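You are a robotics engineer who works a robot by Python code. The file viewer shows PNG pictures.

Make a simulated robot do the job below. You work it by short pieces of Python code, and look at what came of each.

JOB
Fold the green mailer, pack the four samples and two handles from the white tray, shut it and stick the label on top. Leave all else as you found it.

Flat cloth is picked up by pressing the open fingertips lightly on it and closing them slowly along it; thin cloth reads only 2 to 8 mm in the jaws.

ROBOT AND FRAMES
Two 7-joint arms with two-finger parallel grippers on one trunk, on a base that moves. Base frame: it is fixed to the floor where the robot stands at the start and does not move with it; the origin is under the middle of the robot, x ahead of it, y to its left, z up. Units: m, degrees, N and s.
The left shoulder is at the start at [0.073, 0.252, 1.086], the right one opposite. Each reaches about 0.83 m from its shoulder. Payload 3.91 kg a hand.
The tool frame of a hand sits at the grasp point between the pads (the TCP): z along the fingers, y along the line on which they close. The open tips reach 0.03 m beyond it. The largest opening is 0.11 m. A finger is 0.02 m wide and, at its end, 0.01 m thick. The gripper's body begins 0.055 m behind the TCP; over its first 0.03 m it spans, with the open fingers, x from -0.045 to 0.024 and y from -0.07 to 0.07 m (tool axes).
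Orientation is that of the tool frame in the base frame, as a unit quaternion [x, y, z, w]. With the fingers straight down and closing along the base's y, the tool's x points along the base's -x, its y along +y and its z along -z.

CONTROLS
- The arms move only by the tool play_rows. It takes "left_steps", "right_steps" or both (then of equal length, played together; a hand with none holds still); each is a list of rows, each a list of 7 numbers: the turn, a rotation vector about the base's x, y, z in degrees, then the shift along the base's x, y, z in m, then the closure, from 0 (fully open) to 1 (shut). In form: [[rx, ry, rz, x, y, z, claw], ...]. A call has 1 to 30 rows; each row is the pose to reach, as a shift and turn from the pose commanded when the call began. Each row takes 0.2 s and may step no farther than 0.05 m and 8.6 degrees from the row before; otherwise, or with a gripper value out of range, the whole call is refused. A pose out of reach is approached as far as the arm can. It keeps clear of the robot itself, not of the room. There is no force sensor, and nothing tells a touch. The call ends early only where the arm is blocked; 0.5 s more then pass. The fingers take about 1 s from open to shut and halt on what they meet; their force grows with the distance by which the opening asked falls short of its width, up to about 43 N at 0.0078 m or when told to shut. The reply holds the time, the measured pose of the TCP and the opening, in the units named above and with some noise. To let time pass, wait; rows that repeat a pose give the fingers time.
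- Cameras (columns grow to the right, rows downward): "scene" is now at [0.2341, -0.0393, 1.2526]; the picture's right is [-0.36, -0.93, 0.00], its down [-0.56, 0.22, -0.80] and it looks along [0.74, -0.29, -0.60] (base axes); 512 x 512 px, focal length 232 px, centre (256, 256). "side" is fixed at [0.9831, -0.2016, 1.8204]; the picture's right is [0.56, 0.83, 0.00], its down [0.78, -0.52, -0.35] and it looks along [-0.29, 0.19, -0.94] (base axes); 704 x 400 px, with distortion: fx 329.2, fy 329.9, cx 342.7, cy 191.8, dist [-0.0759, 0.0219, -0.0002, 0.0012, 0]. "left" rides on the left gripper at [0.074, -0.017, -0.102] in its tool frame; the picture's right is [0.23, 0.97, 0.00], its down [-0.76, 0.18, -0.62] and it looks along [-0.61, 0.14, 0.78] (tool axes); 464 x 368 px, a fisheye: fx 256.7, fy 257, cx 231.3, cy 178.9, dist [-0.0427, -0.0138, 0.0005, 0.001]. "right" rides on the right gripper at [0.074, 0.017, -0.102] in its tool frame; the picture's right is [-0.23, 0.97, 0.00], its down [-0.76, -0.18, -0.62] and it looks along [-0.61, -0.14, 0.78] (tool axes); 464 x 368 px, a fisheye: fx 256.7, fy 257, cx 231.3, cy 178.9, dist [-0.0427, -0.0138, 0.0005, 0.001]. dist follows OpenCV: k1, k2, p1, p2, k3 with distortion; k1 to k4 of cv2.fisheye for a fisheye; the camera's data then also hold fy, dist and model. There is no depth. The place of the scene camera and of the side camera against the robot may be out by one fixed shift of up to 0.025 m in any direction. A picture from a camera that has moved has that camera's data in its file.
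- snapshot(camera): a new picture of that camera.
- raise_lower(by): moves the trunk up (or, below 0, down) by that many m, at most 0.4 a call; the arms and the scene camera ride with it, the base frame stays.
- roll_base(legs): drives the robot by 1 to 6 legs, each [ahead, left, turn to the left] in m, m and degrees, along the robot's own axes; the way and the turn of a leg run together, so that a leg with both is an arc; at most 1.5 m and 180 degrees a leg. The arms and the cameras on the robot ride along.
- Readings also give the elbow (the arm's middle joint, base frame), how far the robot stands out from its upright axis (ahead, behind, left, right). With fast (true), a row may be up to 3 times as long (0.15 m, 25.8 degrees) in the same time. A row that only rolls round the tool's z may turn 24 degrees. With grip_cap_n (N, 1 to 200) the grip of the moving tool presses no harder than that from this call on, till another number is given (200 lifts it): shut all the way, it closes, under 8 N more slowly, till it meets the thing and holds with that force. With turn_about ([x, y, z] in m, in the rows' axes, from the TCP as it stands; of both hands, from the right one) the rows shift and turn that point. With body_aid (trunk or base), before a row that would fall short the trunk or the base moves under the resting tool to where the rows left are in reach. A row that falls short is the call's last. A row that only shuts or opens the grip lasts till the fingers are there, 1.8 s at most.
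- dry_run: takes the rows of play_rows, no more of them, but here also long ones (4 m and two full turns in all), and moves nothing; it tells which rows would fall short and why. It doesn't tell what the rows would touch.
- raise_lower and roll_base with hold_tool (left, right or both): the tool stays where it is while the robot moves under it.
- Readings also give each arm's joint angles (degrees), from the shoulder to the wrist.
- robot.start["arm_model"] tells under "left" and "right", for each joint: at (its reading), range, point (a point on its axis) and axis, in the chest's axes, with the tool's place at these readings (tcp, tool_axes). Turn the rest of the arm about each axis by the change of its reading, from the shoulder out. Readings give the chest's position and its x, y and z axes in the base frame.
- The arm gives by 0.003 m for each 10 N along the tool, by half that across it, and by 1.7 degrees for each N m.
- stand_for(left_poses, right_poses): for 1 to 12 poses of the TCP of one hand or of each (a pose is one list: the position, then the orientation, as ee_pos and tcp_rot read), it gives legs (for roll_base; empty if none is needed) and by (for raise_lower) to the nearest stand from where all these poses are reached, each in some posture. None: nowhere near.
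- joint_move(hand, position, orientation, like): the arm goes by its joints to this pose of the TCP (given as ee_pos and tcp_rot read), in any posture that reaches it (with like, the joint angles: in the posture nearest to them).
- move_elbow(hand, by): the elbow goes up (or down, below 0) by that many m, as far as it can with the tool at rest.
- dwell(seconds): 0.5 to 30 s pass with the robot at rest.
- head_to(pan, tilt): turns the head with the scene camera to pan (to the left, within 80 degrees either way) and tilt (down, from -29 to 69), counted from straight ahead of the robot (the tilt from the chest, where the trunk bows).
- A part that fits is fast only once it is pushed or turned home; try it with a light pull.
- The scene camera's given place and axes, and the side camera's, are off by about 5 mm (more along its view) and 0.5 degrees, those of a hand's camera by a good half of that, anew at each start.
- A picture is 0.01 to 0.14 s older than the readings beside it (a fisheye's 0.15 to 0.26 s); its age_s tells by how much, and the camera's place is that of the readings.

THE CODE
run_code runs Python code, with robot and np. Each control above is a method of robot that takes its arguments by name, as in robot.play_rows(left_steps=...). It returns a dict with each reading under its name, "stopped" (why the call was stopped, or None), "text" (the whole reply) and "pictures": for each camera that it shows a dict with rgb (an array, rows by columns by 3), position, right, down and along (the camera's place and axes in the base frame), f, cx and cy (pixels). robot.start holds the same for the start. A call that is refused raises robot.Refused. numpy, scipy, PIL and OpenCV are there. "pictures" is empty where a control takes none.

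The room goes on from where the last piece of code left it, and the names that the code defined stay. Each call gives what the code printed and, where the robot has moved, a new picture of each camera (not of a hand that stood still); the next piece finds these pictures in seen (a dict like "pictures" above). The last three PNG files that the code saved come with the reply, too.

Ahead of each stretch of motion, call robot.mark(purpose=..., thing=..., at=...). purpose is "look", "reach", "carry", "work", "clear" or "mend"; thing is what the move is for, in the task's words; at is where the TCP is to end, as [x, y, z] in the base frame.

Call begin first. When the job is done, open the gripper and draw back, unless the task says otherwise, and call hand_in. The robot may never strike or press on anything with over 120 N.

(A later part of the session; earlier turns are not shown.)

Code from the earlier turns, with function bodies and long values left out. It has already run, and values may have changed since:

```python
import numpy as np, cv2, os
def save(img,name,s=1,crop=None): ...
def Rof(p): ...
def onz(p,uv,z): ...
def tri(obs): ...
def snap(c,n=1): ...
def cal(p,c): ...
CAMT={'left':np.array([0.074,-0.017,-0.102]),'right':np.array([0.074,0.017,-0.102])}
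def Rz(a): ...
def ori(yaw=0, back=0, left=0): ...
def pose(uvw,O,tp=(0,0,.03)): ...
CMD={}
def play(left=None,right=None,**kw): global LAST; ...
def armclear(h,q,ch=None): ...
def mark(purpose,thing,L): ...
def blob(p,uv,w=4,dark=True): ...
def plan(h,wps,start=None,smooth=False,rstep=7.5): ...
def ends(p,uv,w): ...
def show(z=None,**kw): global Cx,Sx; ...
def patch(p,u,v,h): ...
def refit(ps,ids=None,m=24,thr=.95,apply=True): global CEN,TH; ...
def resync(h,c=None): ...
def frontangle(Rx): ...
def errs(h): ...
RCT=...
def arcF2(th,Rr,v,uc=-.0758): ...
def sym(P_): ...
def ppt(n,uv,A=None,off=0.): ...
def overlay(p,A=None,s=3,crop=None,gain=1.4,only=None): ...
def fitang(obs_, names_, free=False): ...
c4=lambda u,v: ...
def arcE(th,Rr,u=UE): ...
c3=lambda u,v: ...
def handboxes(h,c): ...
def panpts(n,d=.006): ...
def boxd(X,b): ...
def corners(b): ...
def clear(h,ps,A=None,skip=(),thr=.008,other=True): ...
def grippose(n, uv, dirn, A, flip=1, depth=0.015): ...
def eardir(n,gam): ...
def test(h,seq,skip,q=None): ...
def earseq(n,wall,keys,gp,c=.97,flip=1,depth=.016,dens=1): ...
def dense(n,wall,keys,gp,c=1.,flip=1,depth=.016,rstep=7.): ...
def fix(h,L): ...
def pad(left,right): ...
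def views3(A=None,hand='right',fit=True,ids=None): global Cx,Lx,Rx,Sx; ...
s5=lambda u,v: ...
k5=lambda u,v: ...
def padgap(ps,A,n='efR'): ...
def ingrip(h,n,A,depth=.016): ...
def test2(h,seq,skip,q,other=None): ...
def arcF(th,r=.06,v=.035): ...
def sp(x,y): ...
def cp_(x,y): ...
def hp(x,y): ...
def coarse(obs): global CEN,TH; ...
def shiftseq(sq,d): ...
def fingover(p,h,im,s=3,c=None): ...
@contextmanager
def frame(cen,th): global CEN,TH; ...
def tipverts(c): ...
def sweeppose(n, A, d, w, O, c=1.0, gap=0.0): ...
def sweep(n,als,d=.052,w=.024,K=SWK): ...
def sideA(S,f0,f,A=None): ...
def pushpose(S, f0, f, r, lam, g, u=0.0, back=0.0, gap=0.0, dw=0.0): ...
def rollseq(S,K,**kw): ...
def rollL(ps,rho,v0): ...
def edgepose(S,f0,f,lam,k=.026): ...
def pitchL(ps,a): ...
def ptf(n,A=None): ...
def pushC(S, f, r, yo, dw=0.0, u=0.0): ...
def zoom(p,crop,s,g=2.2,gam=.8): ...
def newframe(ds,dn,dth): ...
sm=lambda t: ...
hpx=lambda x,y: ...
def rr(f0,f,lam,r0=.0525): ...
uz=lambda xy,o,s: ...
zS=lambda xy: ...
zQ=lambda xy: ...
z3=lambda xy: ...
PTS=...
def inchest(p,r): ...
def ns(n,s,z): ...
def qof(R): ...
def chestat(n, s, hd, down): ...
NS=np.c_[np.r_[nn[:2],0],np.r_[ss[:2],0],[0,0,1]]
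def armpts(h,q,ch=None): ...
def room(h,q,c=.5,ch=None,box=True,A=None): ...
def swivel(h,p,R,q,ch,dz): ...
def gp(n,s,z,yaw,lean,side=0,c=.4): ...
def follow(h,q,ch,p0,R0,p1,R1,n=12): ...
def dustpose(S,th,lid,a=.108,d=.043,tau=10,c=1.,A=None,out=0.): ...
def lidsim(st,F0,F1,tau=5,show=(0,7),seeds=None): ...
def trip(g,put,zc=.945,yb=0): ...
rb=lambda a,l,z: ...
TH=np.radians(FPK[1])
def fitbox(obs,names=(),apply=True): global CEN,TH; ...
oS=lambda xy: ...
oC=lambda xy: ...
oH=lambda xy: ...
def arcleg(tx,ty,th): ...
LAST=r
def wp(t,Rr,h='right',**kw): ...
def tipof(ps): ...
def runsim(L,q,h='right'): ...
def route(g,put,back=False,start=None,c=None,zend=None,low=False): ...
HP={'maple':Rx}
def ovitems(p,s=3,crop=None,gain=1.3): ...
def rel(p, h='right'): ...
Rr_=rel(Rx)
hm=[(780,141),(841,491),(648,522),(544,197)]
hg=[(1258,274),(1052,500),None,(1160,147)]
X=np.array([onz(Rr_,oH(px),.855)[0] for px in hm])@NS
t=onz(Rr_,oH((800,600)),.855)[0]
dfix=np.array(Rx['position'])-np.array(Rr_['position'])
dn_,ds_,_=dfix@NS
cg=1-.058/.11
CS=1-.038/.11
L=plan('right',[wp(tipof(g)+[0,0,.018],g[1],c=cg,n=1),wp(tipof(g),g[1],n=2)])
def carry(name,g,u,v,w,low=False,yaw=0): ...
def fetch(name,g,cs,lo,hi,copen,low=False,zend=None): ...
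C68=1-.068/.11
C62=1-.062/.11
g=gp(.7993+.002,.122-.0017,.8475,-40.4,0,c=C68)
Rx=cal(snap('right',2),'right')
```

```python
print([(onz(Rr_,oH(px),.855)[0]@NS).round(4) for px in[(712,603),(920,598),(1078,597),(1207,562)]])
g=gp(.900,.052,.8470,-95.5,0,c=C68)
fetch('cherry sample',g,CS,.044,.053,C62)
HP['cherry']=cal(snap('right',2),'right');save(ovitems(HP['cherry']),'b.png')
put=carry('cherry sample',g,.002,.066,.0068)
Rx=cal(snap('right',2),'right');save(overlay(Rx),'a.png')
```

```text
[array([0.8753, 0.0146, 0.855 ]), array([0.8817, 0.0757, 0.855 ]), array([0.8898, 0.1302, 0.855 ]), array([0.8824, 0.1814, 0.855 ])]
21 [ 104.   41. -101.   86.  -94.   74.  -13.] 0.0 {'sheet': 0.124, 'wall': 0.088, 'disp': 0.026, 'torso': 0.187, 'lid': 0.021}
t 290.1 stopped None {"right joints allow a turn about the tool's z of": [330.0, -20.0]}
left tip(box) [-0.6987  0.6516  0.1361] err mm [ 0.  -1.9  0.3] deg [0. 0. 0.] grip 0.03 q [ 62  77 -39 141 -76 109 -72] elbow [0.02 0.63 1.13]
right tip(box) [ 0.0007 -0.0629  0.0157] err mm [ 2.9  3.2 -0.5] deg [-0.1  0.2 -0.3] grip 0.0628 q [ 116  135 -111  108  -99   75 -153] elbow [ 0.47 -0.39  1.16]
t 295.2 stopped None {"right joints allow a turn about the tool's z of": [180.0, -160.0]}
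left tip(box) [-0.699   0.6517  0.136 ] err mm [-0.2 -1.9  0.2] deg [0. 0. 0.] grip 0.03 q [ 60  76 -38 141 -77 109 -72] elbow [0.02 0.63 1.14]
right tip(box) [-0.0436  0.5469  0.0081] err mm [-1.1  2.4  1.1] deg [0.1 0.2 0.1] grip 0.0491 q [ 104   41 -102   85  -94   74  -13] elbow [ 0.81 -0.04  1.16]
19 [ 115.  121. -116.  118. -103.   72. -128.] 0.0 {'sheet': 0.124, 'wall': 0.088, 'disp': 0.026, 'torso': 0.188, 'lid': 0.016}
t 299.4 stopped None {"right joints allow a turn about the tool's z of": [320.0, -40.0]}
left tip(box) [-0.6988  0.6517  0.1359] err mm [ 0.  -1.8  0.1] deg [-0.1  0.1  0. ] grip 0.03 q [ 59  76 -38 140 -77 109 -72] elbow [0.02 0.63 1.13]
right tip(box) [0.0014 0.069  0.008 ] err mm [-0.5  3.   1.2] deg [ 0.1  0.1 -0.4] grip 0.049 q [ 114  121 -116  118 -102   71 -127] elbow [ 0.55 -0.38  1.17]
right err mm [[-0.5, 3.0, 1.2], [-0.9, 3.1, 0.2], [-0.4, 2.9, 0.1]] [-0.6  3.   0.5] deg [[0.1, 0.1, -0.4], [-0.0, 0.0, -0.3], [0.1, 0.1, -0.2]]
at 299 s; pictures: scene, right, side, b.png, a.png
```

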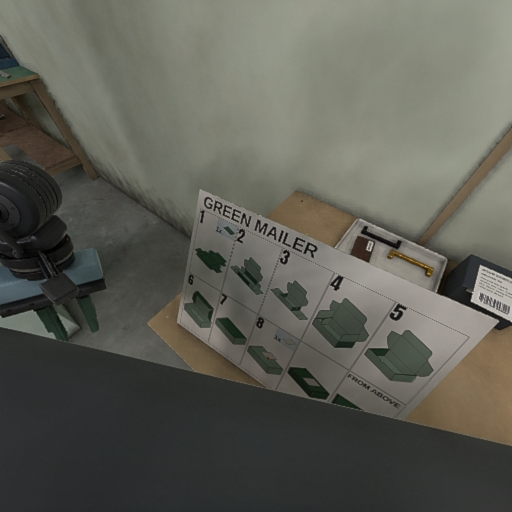

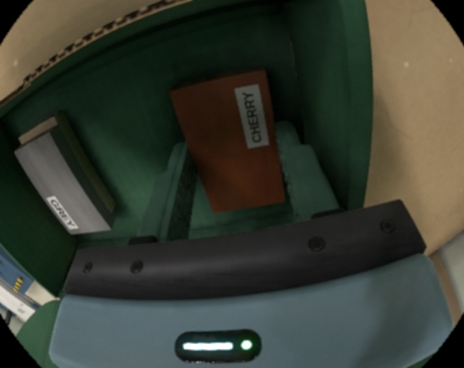

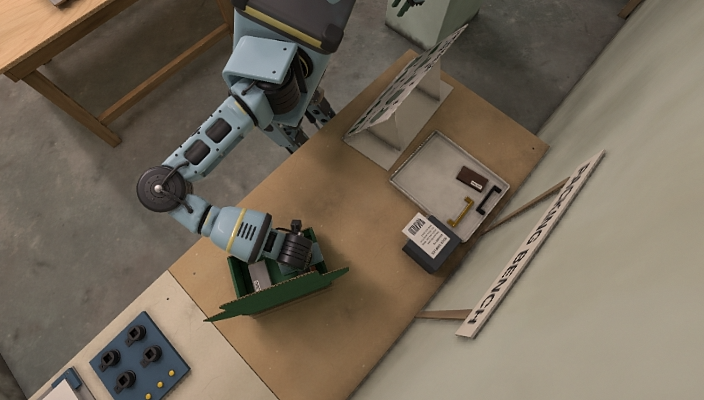

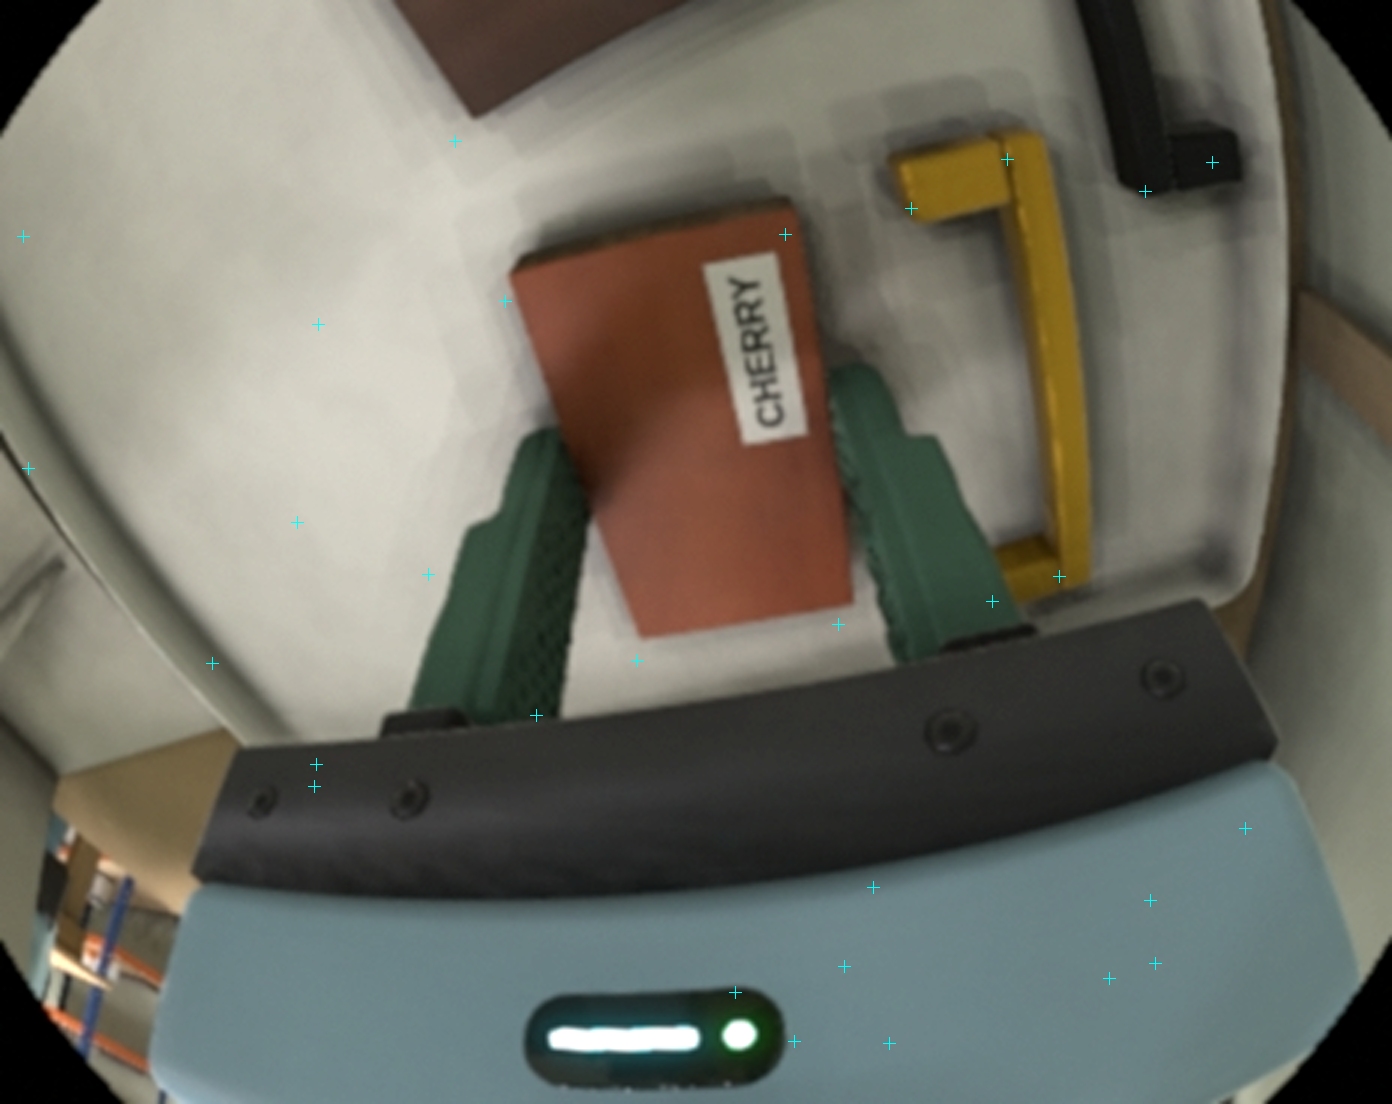

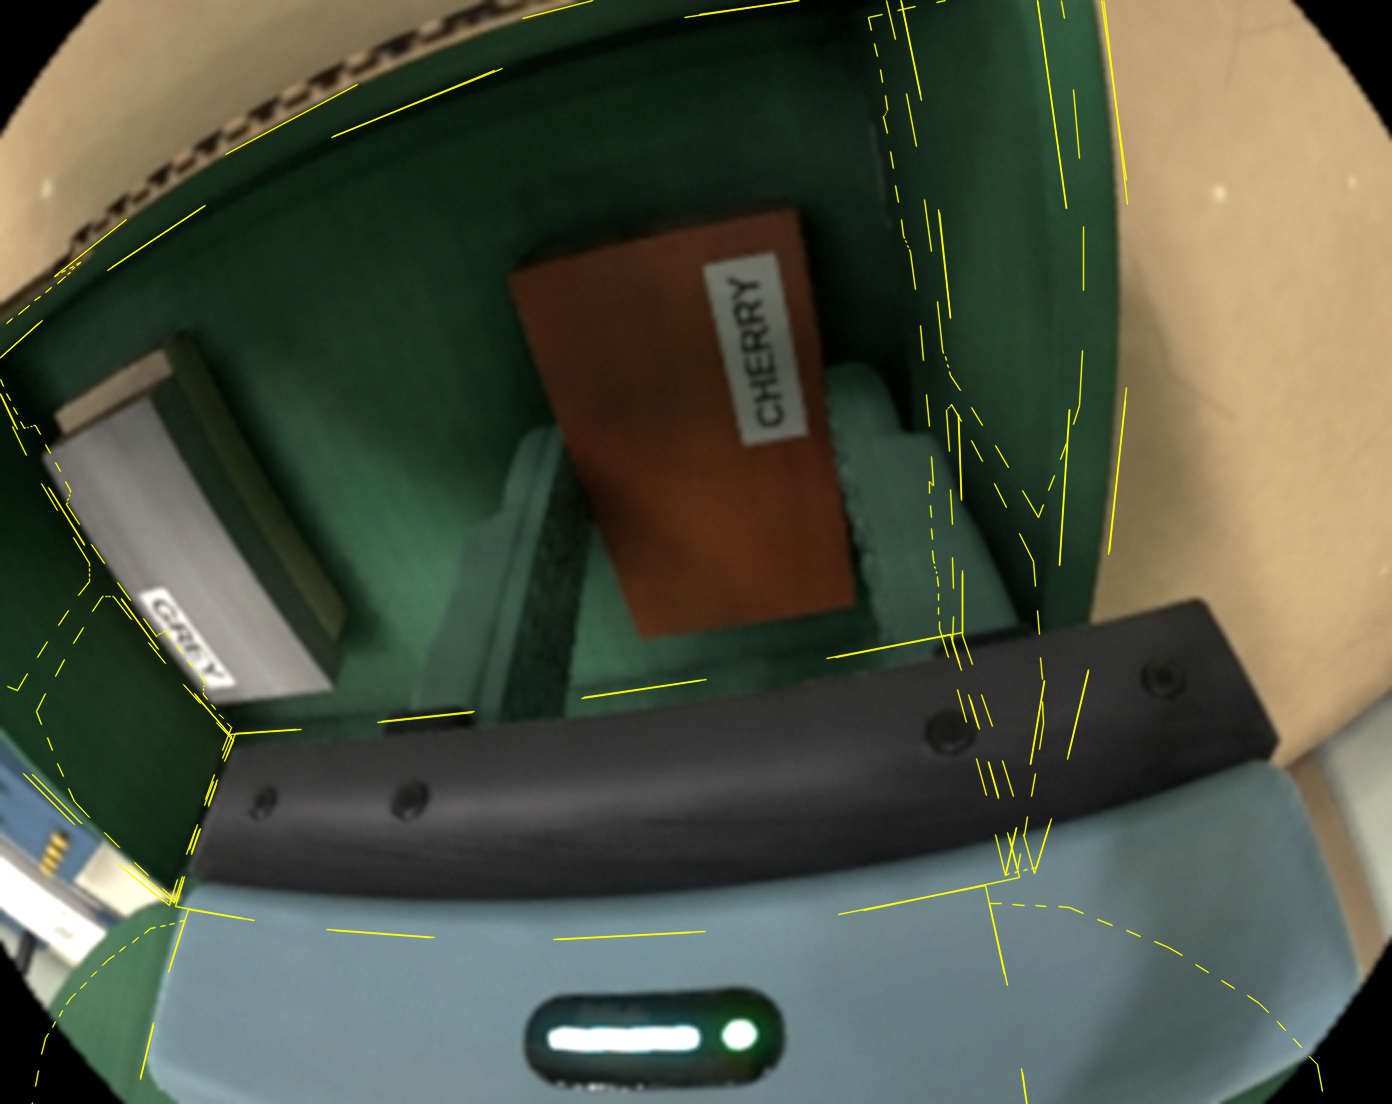

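```python
pc=HP['cherry']
for nme,pxs in [('brass top',[(1010,143),(1045,140),(1090,583),(1062,587),(900,165),(922,222),(1010,203)]),('black',[(1125,185),(1165,192),(1243,180),(1238,135),(1090,0),(1135,0)]),('walnut',[(475,120)])]:
    print(nme,[(onz(pc,oH(px),.856)[0]@NS).round(4)[:2].tolist() for px in pxs])
print('bar foot',[(z,(onz(pc,oH((1027,320)),z)[0]@NS).round(4).tolist()) for z in(.843,.845,.847)],(onz(pc,oH((1043,320)),.856)[0]@NS).round(4))
print('rim',[(onz(pc,oH(px),.858)[0]@NS).round(4)[:2].tolist() for px in[(1270,60),(1288,250)]],'floor',[(onz(pc,oH(px),.845)[0]@NS).round(4)[:2].tolist() for px in[(1195,60),(1210,300)]])
CMD['right'][0]=CMD['right'][0]+Rz(np.degrees(TH))@[0,.0025,0]
g=gp(.927,.1605,.8475,8.5,0,c=C68)
fetch('walnut sample',g,CS,.044,.053,1-.055/.11)
HP['walnut']=cal(snap('right',2),'right');save(ovitems(HP['walnut']),'b.png')
put=carry('walnut sample',g,.002,.065,.0185)
Rx=cal(snap('right',2),'right');save(overlay(Rx),'a.png')
```

```text
brass top [[0.9708, 0.0994], [0.9775, 0.099], [0.9801, -0.0052], [0.9725, -0.0037], [0.9508, 0.0993], [0.9521, 0.0887], [0.9685, 0.0888]]
black [[0.9925, 0.0885], [1.0015, 0.0861], [1.0223, 0.0867], [1.0222, 0.0961], [0.9929, 0.1237], [1.0027, 0.1235]]
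walnut [[0.8892, 0.1286]]
bar foot [(0.843, [0.9727, 0.0594, 0.843]), (0.845, [0.972, 0.0604, 0.845]), (0.847, [0.9713, 0.0614, 0.847])] [0.9715 0.0653 0.856 ]
rim [[1.0334, 0.1123], [1.0334, 0.0712]] floor [[1.0218, 0.11], [1.0189, 0.056]]
20 [ 102.   20. -100.   59.  -90.   75. -123.] 0.0001 {'sheet': 0.078, 'wall': 0.069, 'disp': 0.025, 'torso': 0.14, 'lid': 0.017}
t 300.2 stopped None {"right joints allow a turn about the tool's z of": [320.0, -40.0]}
left tip(box) [-0.699   0.6518  0.1361] err mm [-0.2 -1.8  0.3] deg [0. 0. 0.] grip 0.03 q [ 59  76 -38 140 -77 109 -72] elbow [0.02 0.63 1.13]
right tip(box) [0.0011 0.069  0.0084] err mm [-0.8  0.4  1.6] deg [ 0.2  0.1 -0.4] grip 0.0548 q [ 114  121 -115  118 -102   71 -127] elbow [ 0.55 -0.39  1.18]
t 305.1 stopped None {"right joints allow a turn about the tool's z of": [290.0, -50.0]}
left tip(box) [-0.6993  0.652   0.1364] err mm [-0.5 -1.5  0.6] deg [0. 0. 0.] grip 0.03 q [ 60  77 -38 141 -77 109 -72] elbow [0.02 0.63 1.13]
right tip(box) [-0.0676  0.6543  0.006 ] err mm [-1.1  0.8 -1.5] deg [-0.2  0.2 -0.2] grip 0.0489 q [ 102   20  -99   59  -91   76 -123] elbow [0.78 0.07 1.14]
20 [ 114.  122. -113.  119. -101.   73. -128.] 0.0 {'sheet': 0.085, 'wall': 0.069, 'disp': 0.026, 'torso': 0.141, 'lid': 0.017}
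t 309.5 stopped None {"right joints allow a turn about the tool's z of": [320.0, -40.0]}
left tip(box) [-0.699   0.6519  0.1366] err mm [-0.2 -1.7  0.8] deg [0. 0. 0.] grip 0.03 q [ 60  76 -38 141 -77 109 -72] elbow [0.02 0.63 1.13]
right tip(box) [0.0038 0.0638 0.0173] err mm [ 1.8 -1.2 -1.2] deg [ 0.1 -0.1 -0.3] grip 0.0488 q [ 114  122 -113  118 -102   73 -129] elbow [ 0.55 -0.39  1.18]
right err mm [[1.8, -1.2, -1.2], [2.8, -0.7, -0.0], [2.5, -0.2, -1.7]] [ 2.4 -0.7 -1. ] deg [[0.1, -0.1, -0.3], [0.0, -0.2, -0.2], [0.1, -0.1, -0.1]]
at 310 s; pictures: scene, right, side, b.png, a.png
```

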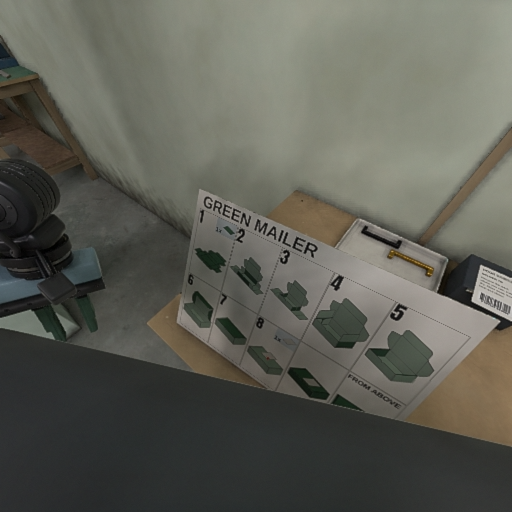

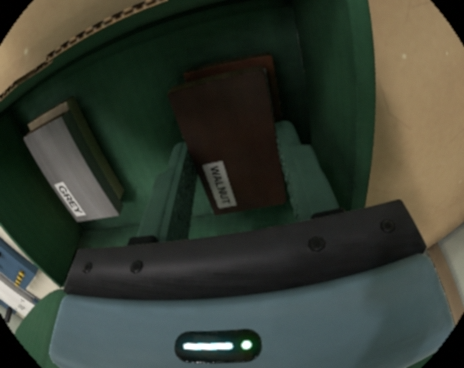

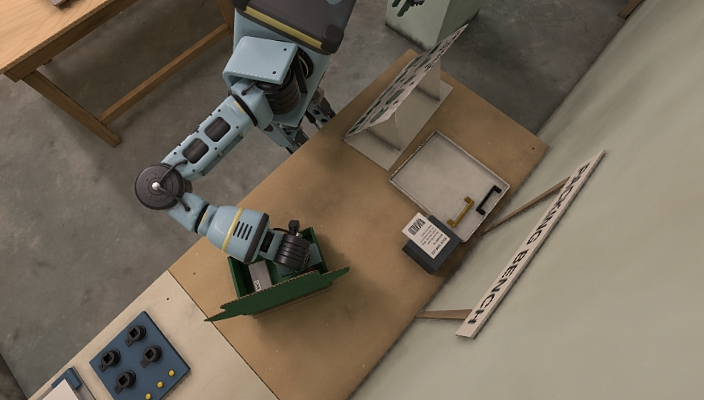

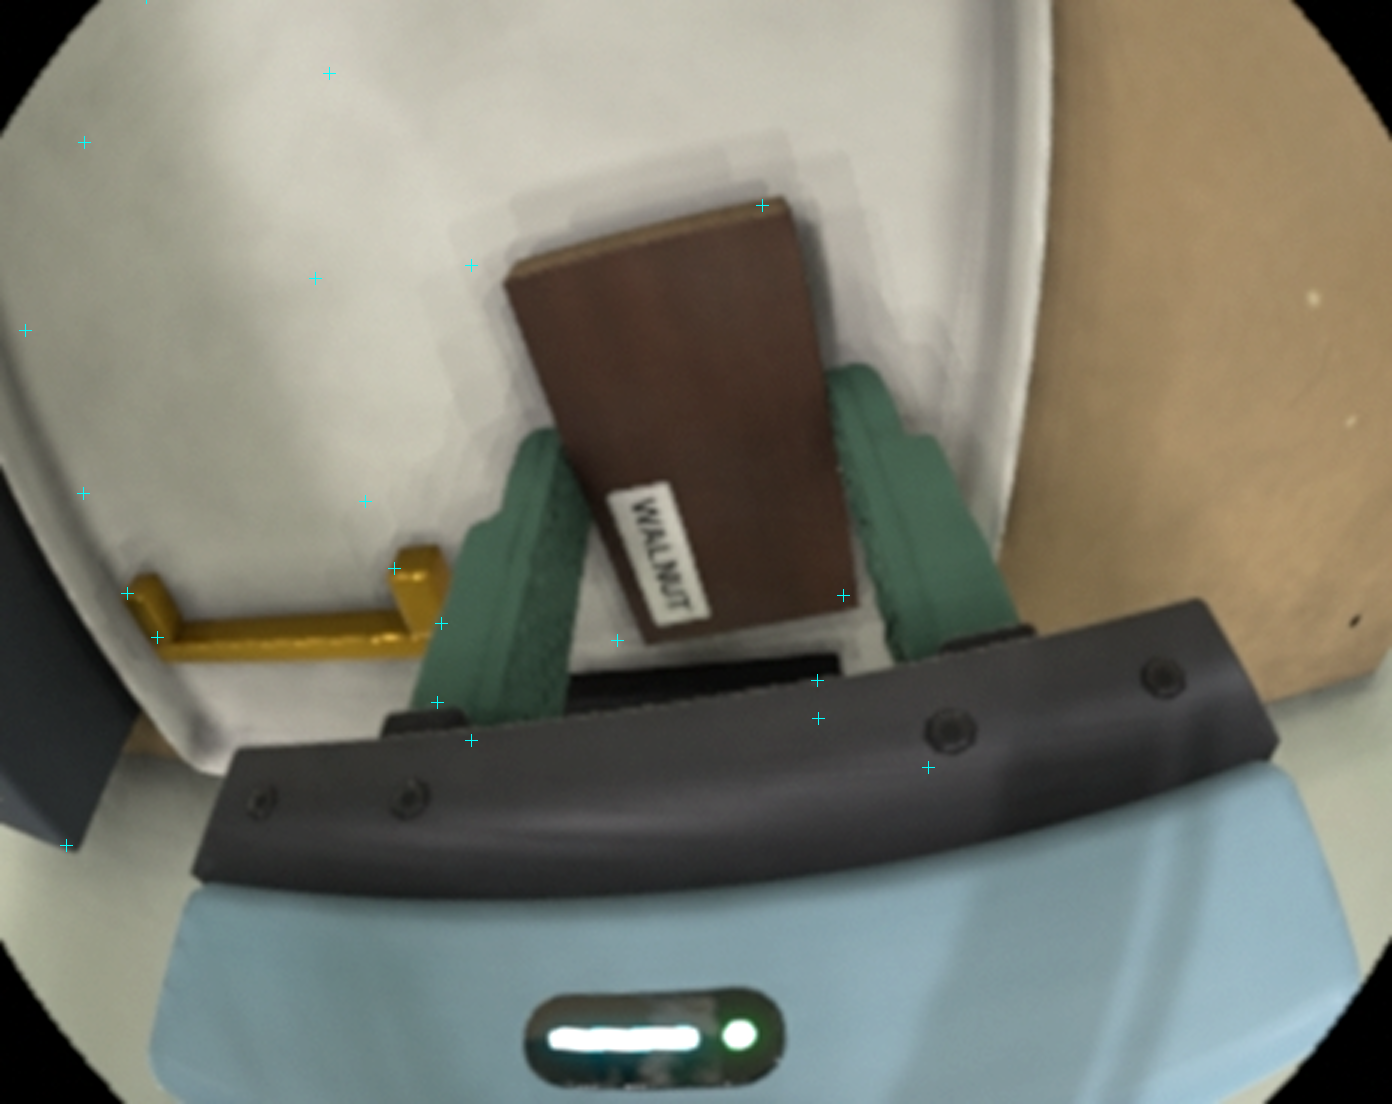

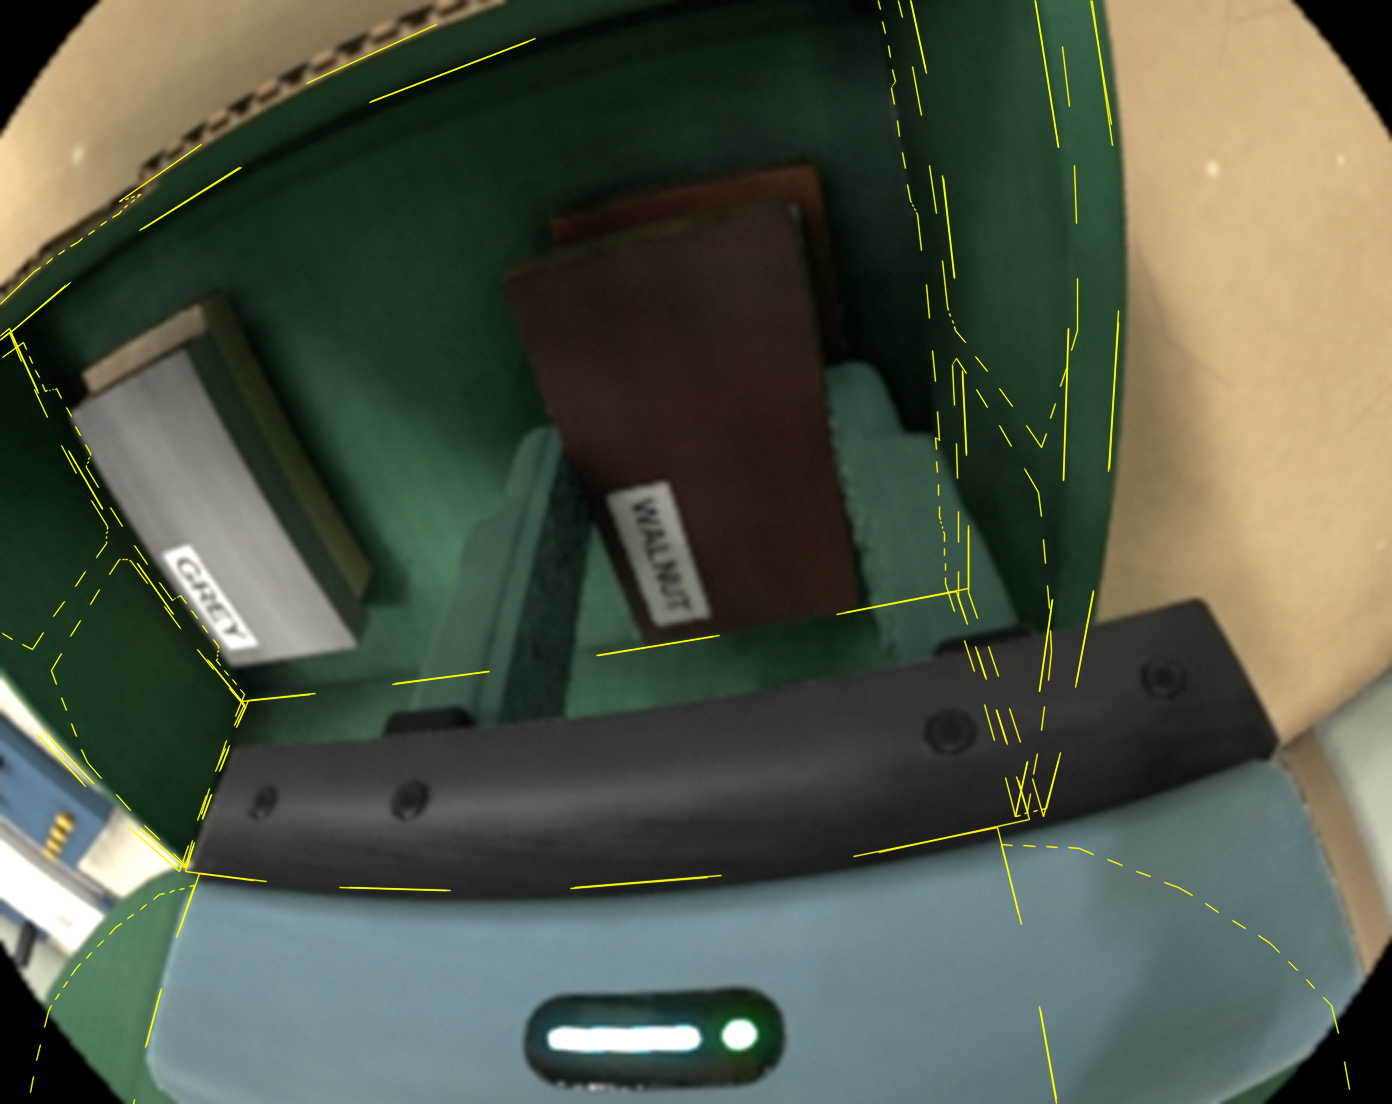

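```python
pw=HP['walnut']
print('brass',[(onz(pw,oH(px),.855)[0]@NS).round(4)[:2].tolist() for px in[(175,645),(400,637),(170,660),(405,655)]],'black',[(onz(pw,oH(px),z)[0]@NS).round(4)[:2].tolist() for px,z in[((835,654),.845),((570,674),.845),((838,676),.855)]])
print('wall',[(onz(pc,oH(px),.84)[0]@NS).round(4)[:2].tolist() for px in[(1303,290),(1298,345),(1292,80)]],[(onz(pw,oH(px),.84)[0]@NS).round(4)[:2].tolist() for px in[(1300,692),(1360,680)]])
p,R,c=CMD['right'];C56=1-.056/.11
play(right=[[p-[0,0,.0015],R,c]])
C26=1-.026/.11
g=gp(.9748,.047,.8478,-89,0,-4,c=C26)
fetch('brass handle',g,1.,.005,.012,C56,zend=.872)
errs('right');HP['brass']=cal(snap('right',2),'right');save(ovitems(HP['brass']),'a.png')
```

```text
brass [[0.974, 0.0056], [0.9713, 0.0856], [0.9804, -0.0013], [0.9776, 0.0846]] black [[0.9947, 0.1908], [0.9968, 0.1223], [0.9917, 0.1901]]
wall [[1.0553, 0.0511], [1.0542, 0.0358], [1.0563, 0.1051]] [[1.0556, 0.392], [1.0598, 0.4396]]
t 310.0 stopped None {"right joints allow a turn about the tool's z of": [320.0, -40.0]}
left tip(box) [-0.6993  0.652   0.1364] err mm [-0.5 -1.5  0.6] deg [0. 0. 0.] grip 0.03 q [ 60  76 -38 141 -77 109 -72] elbow [0.02 0.63 1.13]
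right tip(box) [0.0039 0.0639 0.0181] err mm [ 1.9 -1.2  1.1] deg [ 0.1 -0.1 -0.4] grip 0.0488 q [ 114  122 -113  118 -102   73 -129] elbow [ 0.55 -0.39  1.18]
18 [ 106.   38. -101.   71.  -92.   74.  -30.] 0.0001 {'sheet': 0.142, 'wall': 0.021, 'disp': 0.022, 'torso': 0.178, 'lid': 0.017}
t 310.6 stopped None {"right joints allow a turn about the tool's z of": [320.0, -40.0]}
left tip(box) [-0.6992  0.6519  0.1364] err mm [-0.4 -1.6  0.6] deg [0. 0. 0.] grip 0.03 q [ 60  76 -38 141 -77 109 -72] elbow [0.02 0.63 1.13]
right tip(box) [0.0034 0.0622 0.0163] err mm [ 1.4 -2.9 -0.7] deg [ 0.1  0.  -0.4] grip 0.0557 q [ 114  122 -114  118 -102   73 -129] elbow [ 0.55 -0.39  1.18]
t 314.7 stopped None {"right joints allow a turn about the tool's z of": [200.0, -140.0]}
left tip(box) [-0.6993  0.652   0.1365] err mm [-0.5 -1.5  0.7] deg [0. 0. 0.] grip 0.03 q [ 60  77 -38 141 -77 109 -72] elbow [0.02 0.63 1.14]
right tip(box) [0.0286 0.5715 0.0314] err mm [ 1.6 -1.5 -0.6] deg [-0.2 -0.1 -0.2] grip 0.0256 q [ 106   38 -100   70  -93   74  -30] elbow [ 0.81 -0.02  1.16]
right err mm [[1.6, -1.5, -0.6], [2.1, -0.7, 0.6], [3.2, -1.7, -0.8]] [ 2.3 -1.3 -0.3] deg [[-0.2, -0.1, -0.2], [-0.4, 0.1, -0.1], [-0.3, -0.0, -0.2]]
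at 315 s; pictures: scene, right, side, a.png
```

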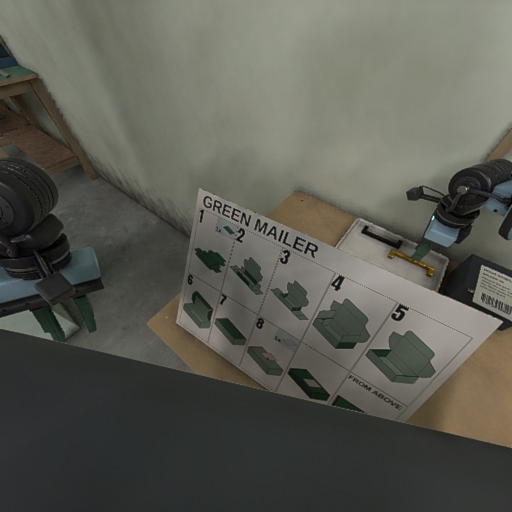

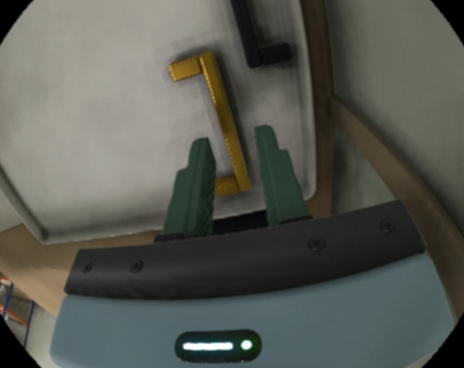

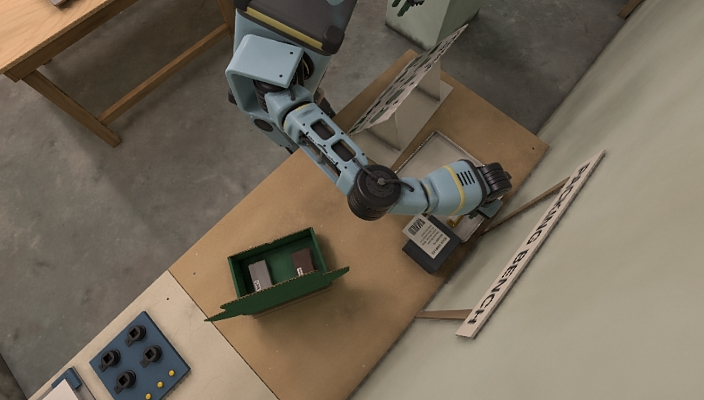

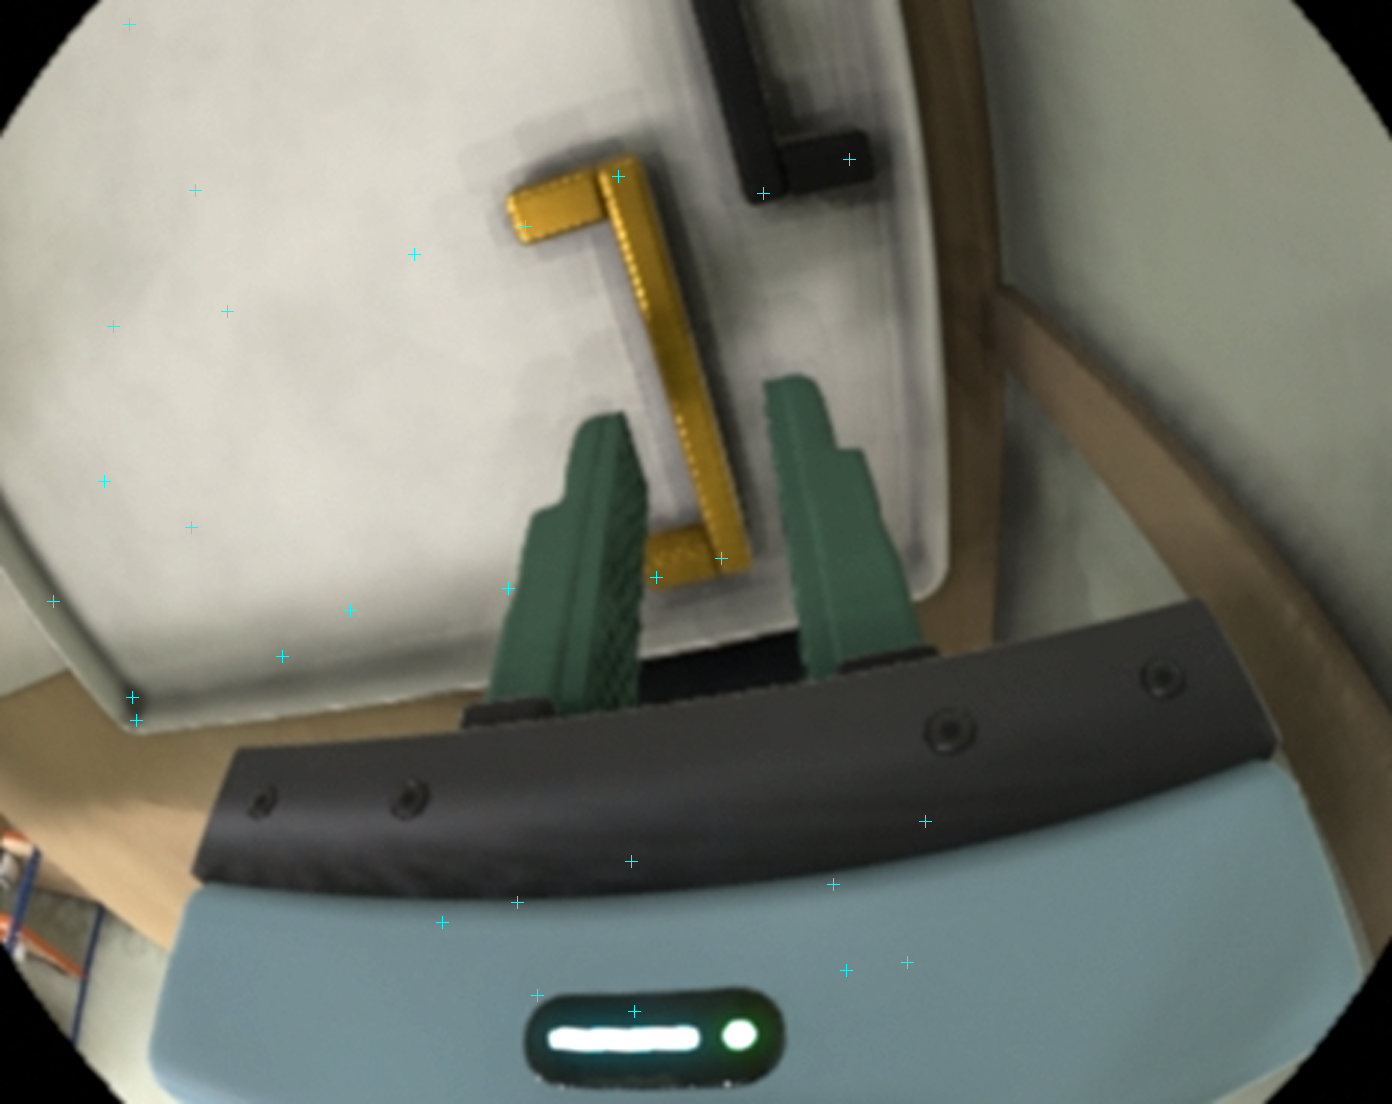

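```python
pb=rel(HP['brass'])
X=np.array([onz(pb,oH(px),.855)[0]@NS for px in[(602,168),(638,160),(750,567),(720,572)]]);print(X.round(4),X.mean(0).round(4))
Xk=np.array([onz(pb,oH(px),.855)[0]@NS for px in[(752,203),(786,195),(700,0),(738,0)]]);print(Xk.round(4))
m=X.mean(0);assert abs(m[0]-.9748)<.005
g=gp(m[0],m[1],.8478,-89,0,-4,c=C26)
L=plan('right',[wp(tipof(g),g[1],n=2)])
play(right=L+[[g[0],g[1],1.]])
assert .005<LAST['right_grip_width']<.012
put=carry('brass handle',g,-.009,.018,.0065)
Rx=cal(snap('right',2),'right');save(overlay(Rx),'a.png')
```

```text
[[ 0.9682  0.1003  0.855 ]
 [ 0.9752  0.1001  0.855 ]
 [ 0.9781 -0.0038  0.855 ]
 [ 0.9704 -0.0034  0.855 ]] [0.973  0.0483 0.855 ]
[[0.9947 0.0865 0.855 ]
 [1.0016 0.0869 0.855 ]
 [0.9936 0.1296 0.855 ]
 [1.0004 0.1283 0.855 ]]
t 315.9 stopped None {"right joints allow a turn about the tool's z of": [200.0, -140.0]}
left tip(box) [-0.6993  0.6519  0.1364] err mm [-0.5 -1.7  0.6] deg [0. 0. 0.] grip 0.03 q [ 60  77 -38 141 -77 109 -72] elbow [0.02 0.63 1.14]
right tip(box) [0.0277 0.5701 0.0095] err mm [ 2.9 -3.3  1.7] deg [-0.2 -0.1 -0.1] grip 0.0082 q [ 104   37 -101   69  -94   72  -30] elbow [ 0.81 -0.02  1.16]
20 [ 117.  130. -115.  117. -103.   74. -137.] 0.0 {'sheet': 0.141, 'wall': 0.023, 'disp': 0.024, 'torso': 0.178, 'lid': 0.027}
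t 320.3 stopped None {"right joints allow a turn about the tool's z of": [320.0, -30.0]}
left tip(box) [-0.6991  0.6519  0.1365] err mm [-0.3 -1.7  0.7] deg [0. 0. 0.] grip 0.03 q [ 60  76 -38 141 -77 109 -72] elbow [0.02 0.63 1.13]
right tip(box) [-0.0114  0.0144  0.0075] err mm [-2.5 -3.6  1. ] deg [ 0.  -0.2  0.1] grip 0.0076 q [ 116  130 -115  117 -103   73 -138] elbow [ 0.5  -0.39  1.16]
right err mm [[-2.5, -3.6, 1.0], [0.7, -2.6, 1.0], [-1.6, -3.6, -0.7]] [-1.2 -3.3  0.4] deg [[0.0, -0.2, 0.1], [-0.1, -0.3, 0.2], [0.0, -0.2, 0.2]]
at 320 s; pictures: scene, right, side, a.png
```

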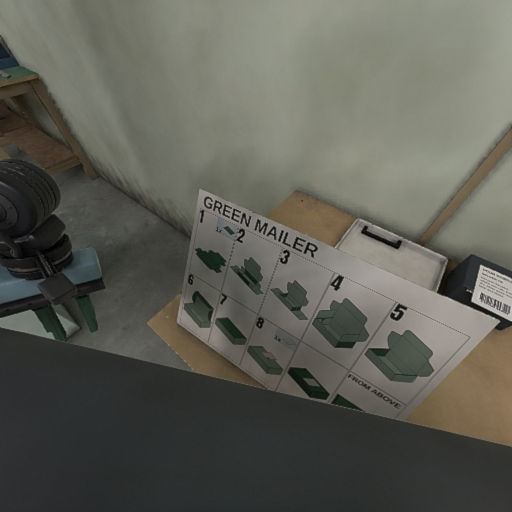

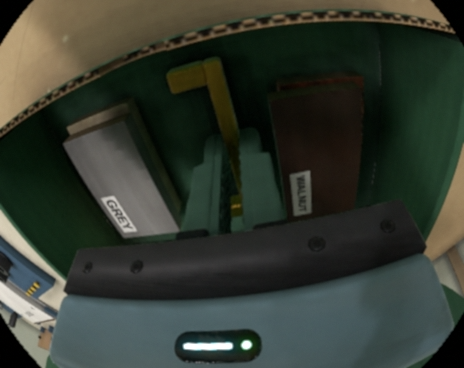

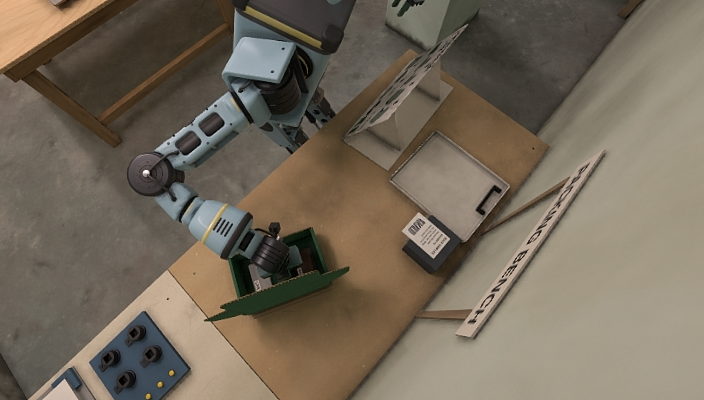

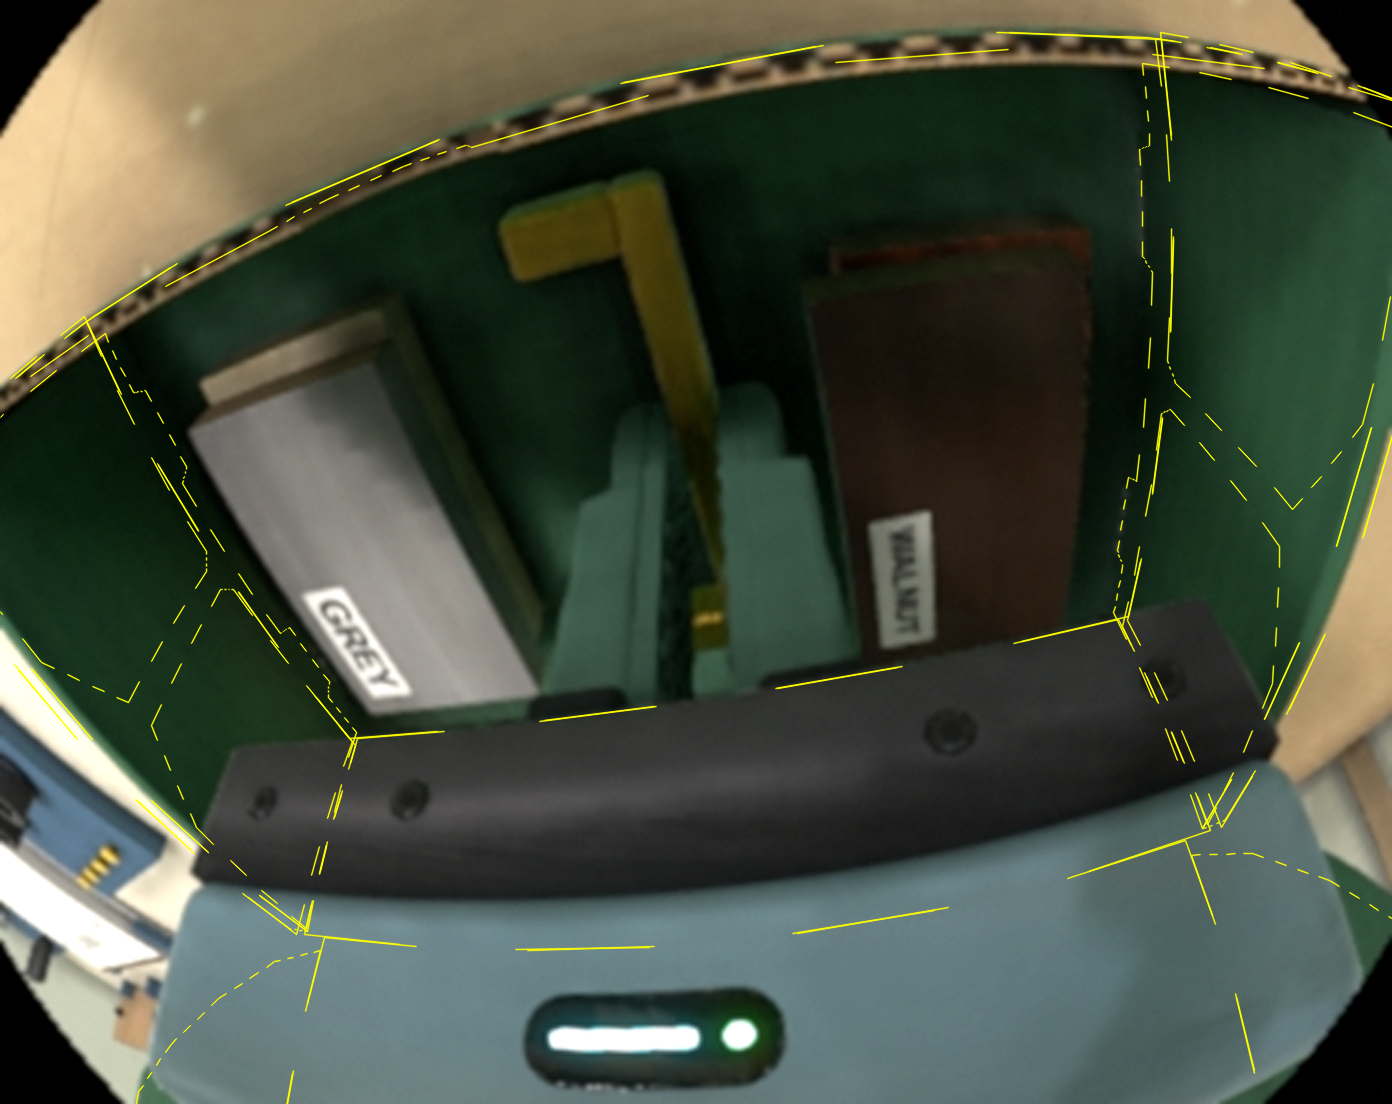

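```python
CMD['right'][0]=CMD['right'][0]+Rz(np.degrees(TH))@[.0005,-.0025,0]
C22=1-.022/.11
g=gp(.9975,.150,.8485,-88.5,0,-13,c=C22)
fetch('black handle',g,1.,.005,.012,1-.018/.11,zend=.870)
errs('right');HP['black']=cal(snap('right',2),'right');save(ovitems(HP['black']),'a.png')
```

```text
21 [ 105.   21. -101.   55.  -99.   70.  -27.] 0.0001 {'sheet': 0.082, 'wall': 0.012, 'disp': 0.024, 'torso': 0.14, 'lid': 0.027}
t 320.9 stopped None {"right joints allow a turn about the tool's z of": [320.0, -30.0]}
left tip(box) [-0.6993  0.652   0.1364] err mm [-0.5 -1.5  0.6] deg [0. 0. 0.] grip 0.03 q [ 60  76 -38 141 -77 109 -72] elbow [0.02 0.63 1.13]
right tip(box) [-0.0117  0.0146  0.0074] err mm [-3.3 -0.9  0.9] deg [-0.1 -0.2  0.1] grip 0.0177 q [ 116  130 -115  117 -103   73 -138] elbow [ 0.5  -0.39  1.16]
t 325.5 stopped None {"right joints allow a turn about the tool's z of": [200.0, -140.0]}
left tip(box) [-0.6994  0.6529  0.1362] err mm [-0.6 -0.6  0.4] deg [0. 0. 0.] grip 0.03 q [ 60  76 -38 141 -77 109 -72] elbow [0.02 0.63 1.14]
right tip(box) [0.002  0.6771 0.0294] err mm [ 0.5  1.8 -0.5] deg [-0.4  0.  -0.1] grip 0.0219 q [ 104   20  -99   54 -100   71  -27] elbow [0.78 0.08 1.15]
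right err mm [[0.5, 1.8, -0.5], [0.1, 3.3, 0.2], [-0.1, 2.8, -2.2]] [ 0.2  2.6 -0.9] deg [[-0.4, 0.0, -0.1], [-0.4, 0.1, -0.1], [-0.2, -0.1, -0.1]]
at 326 s; pictures: scene, right, side, a.png
```

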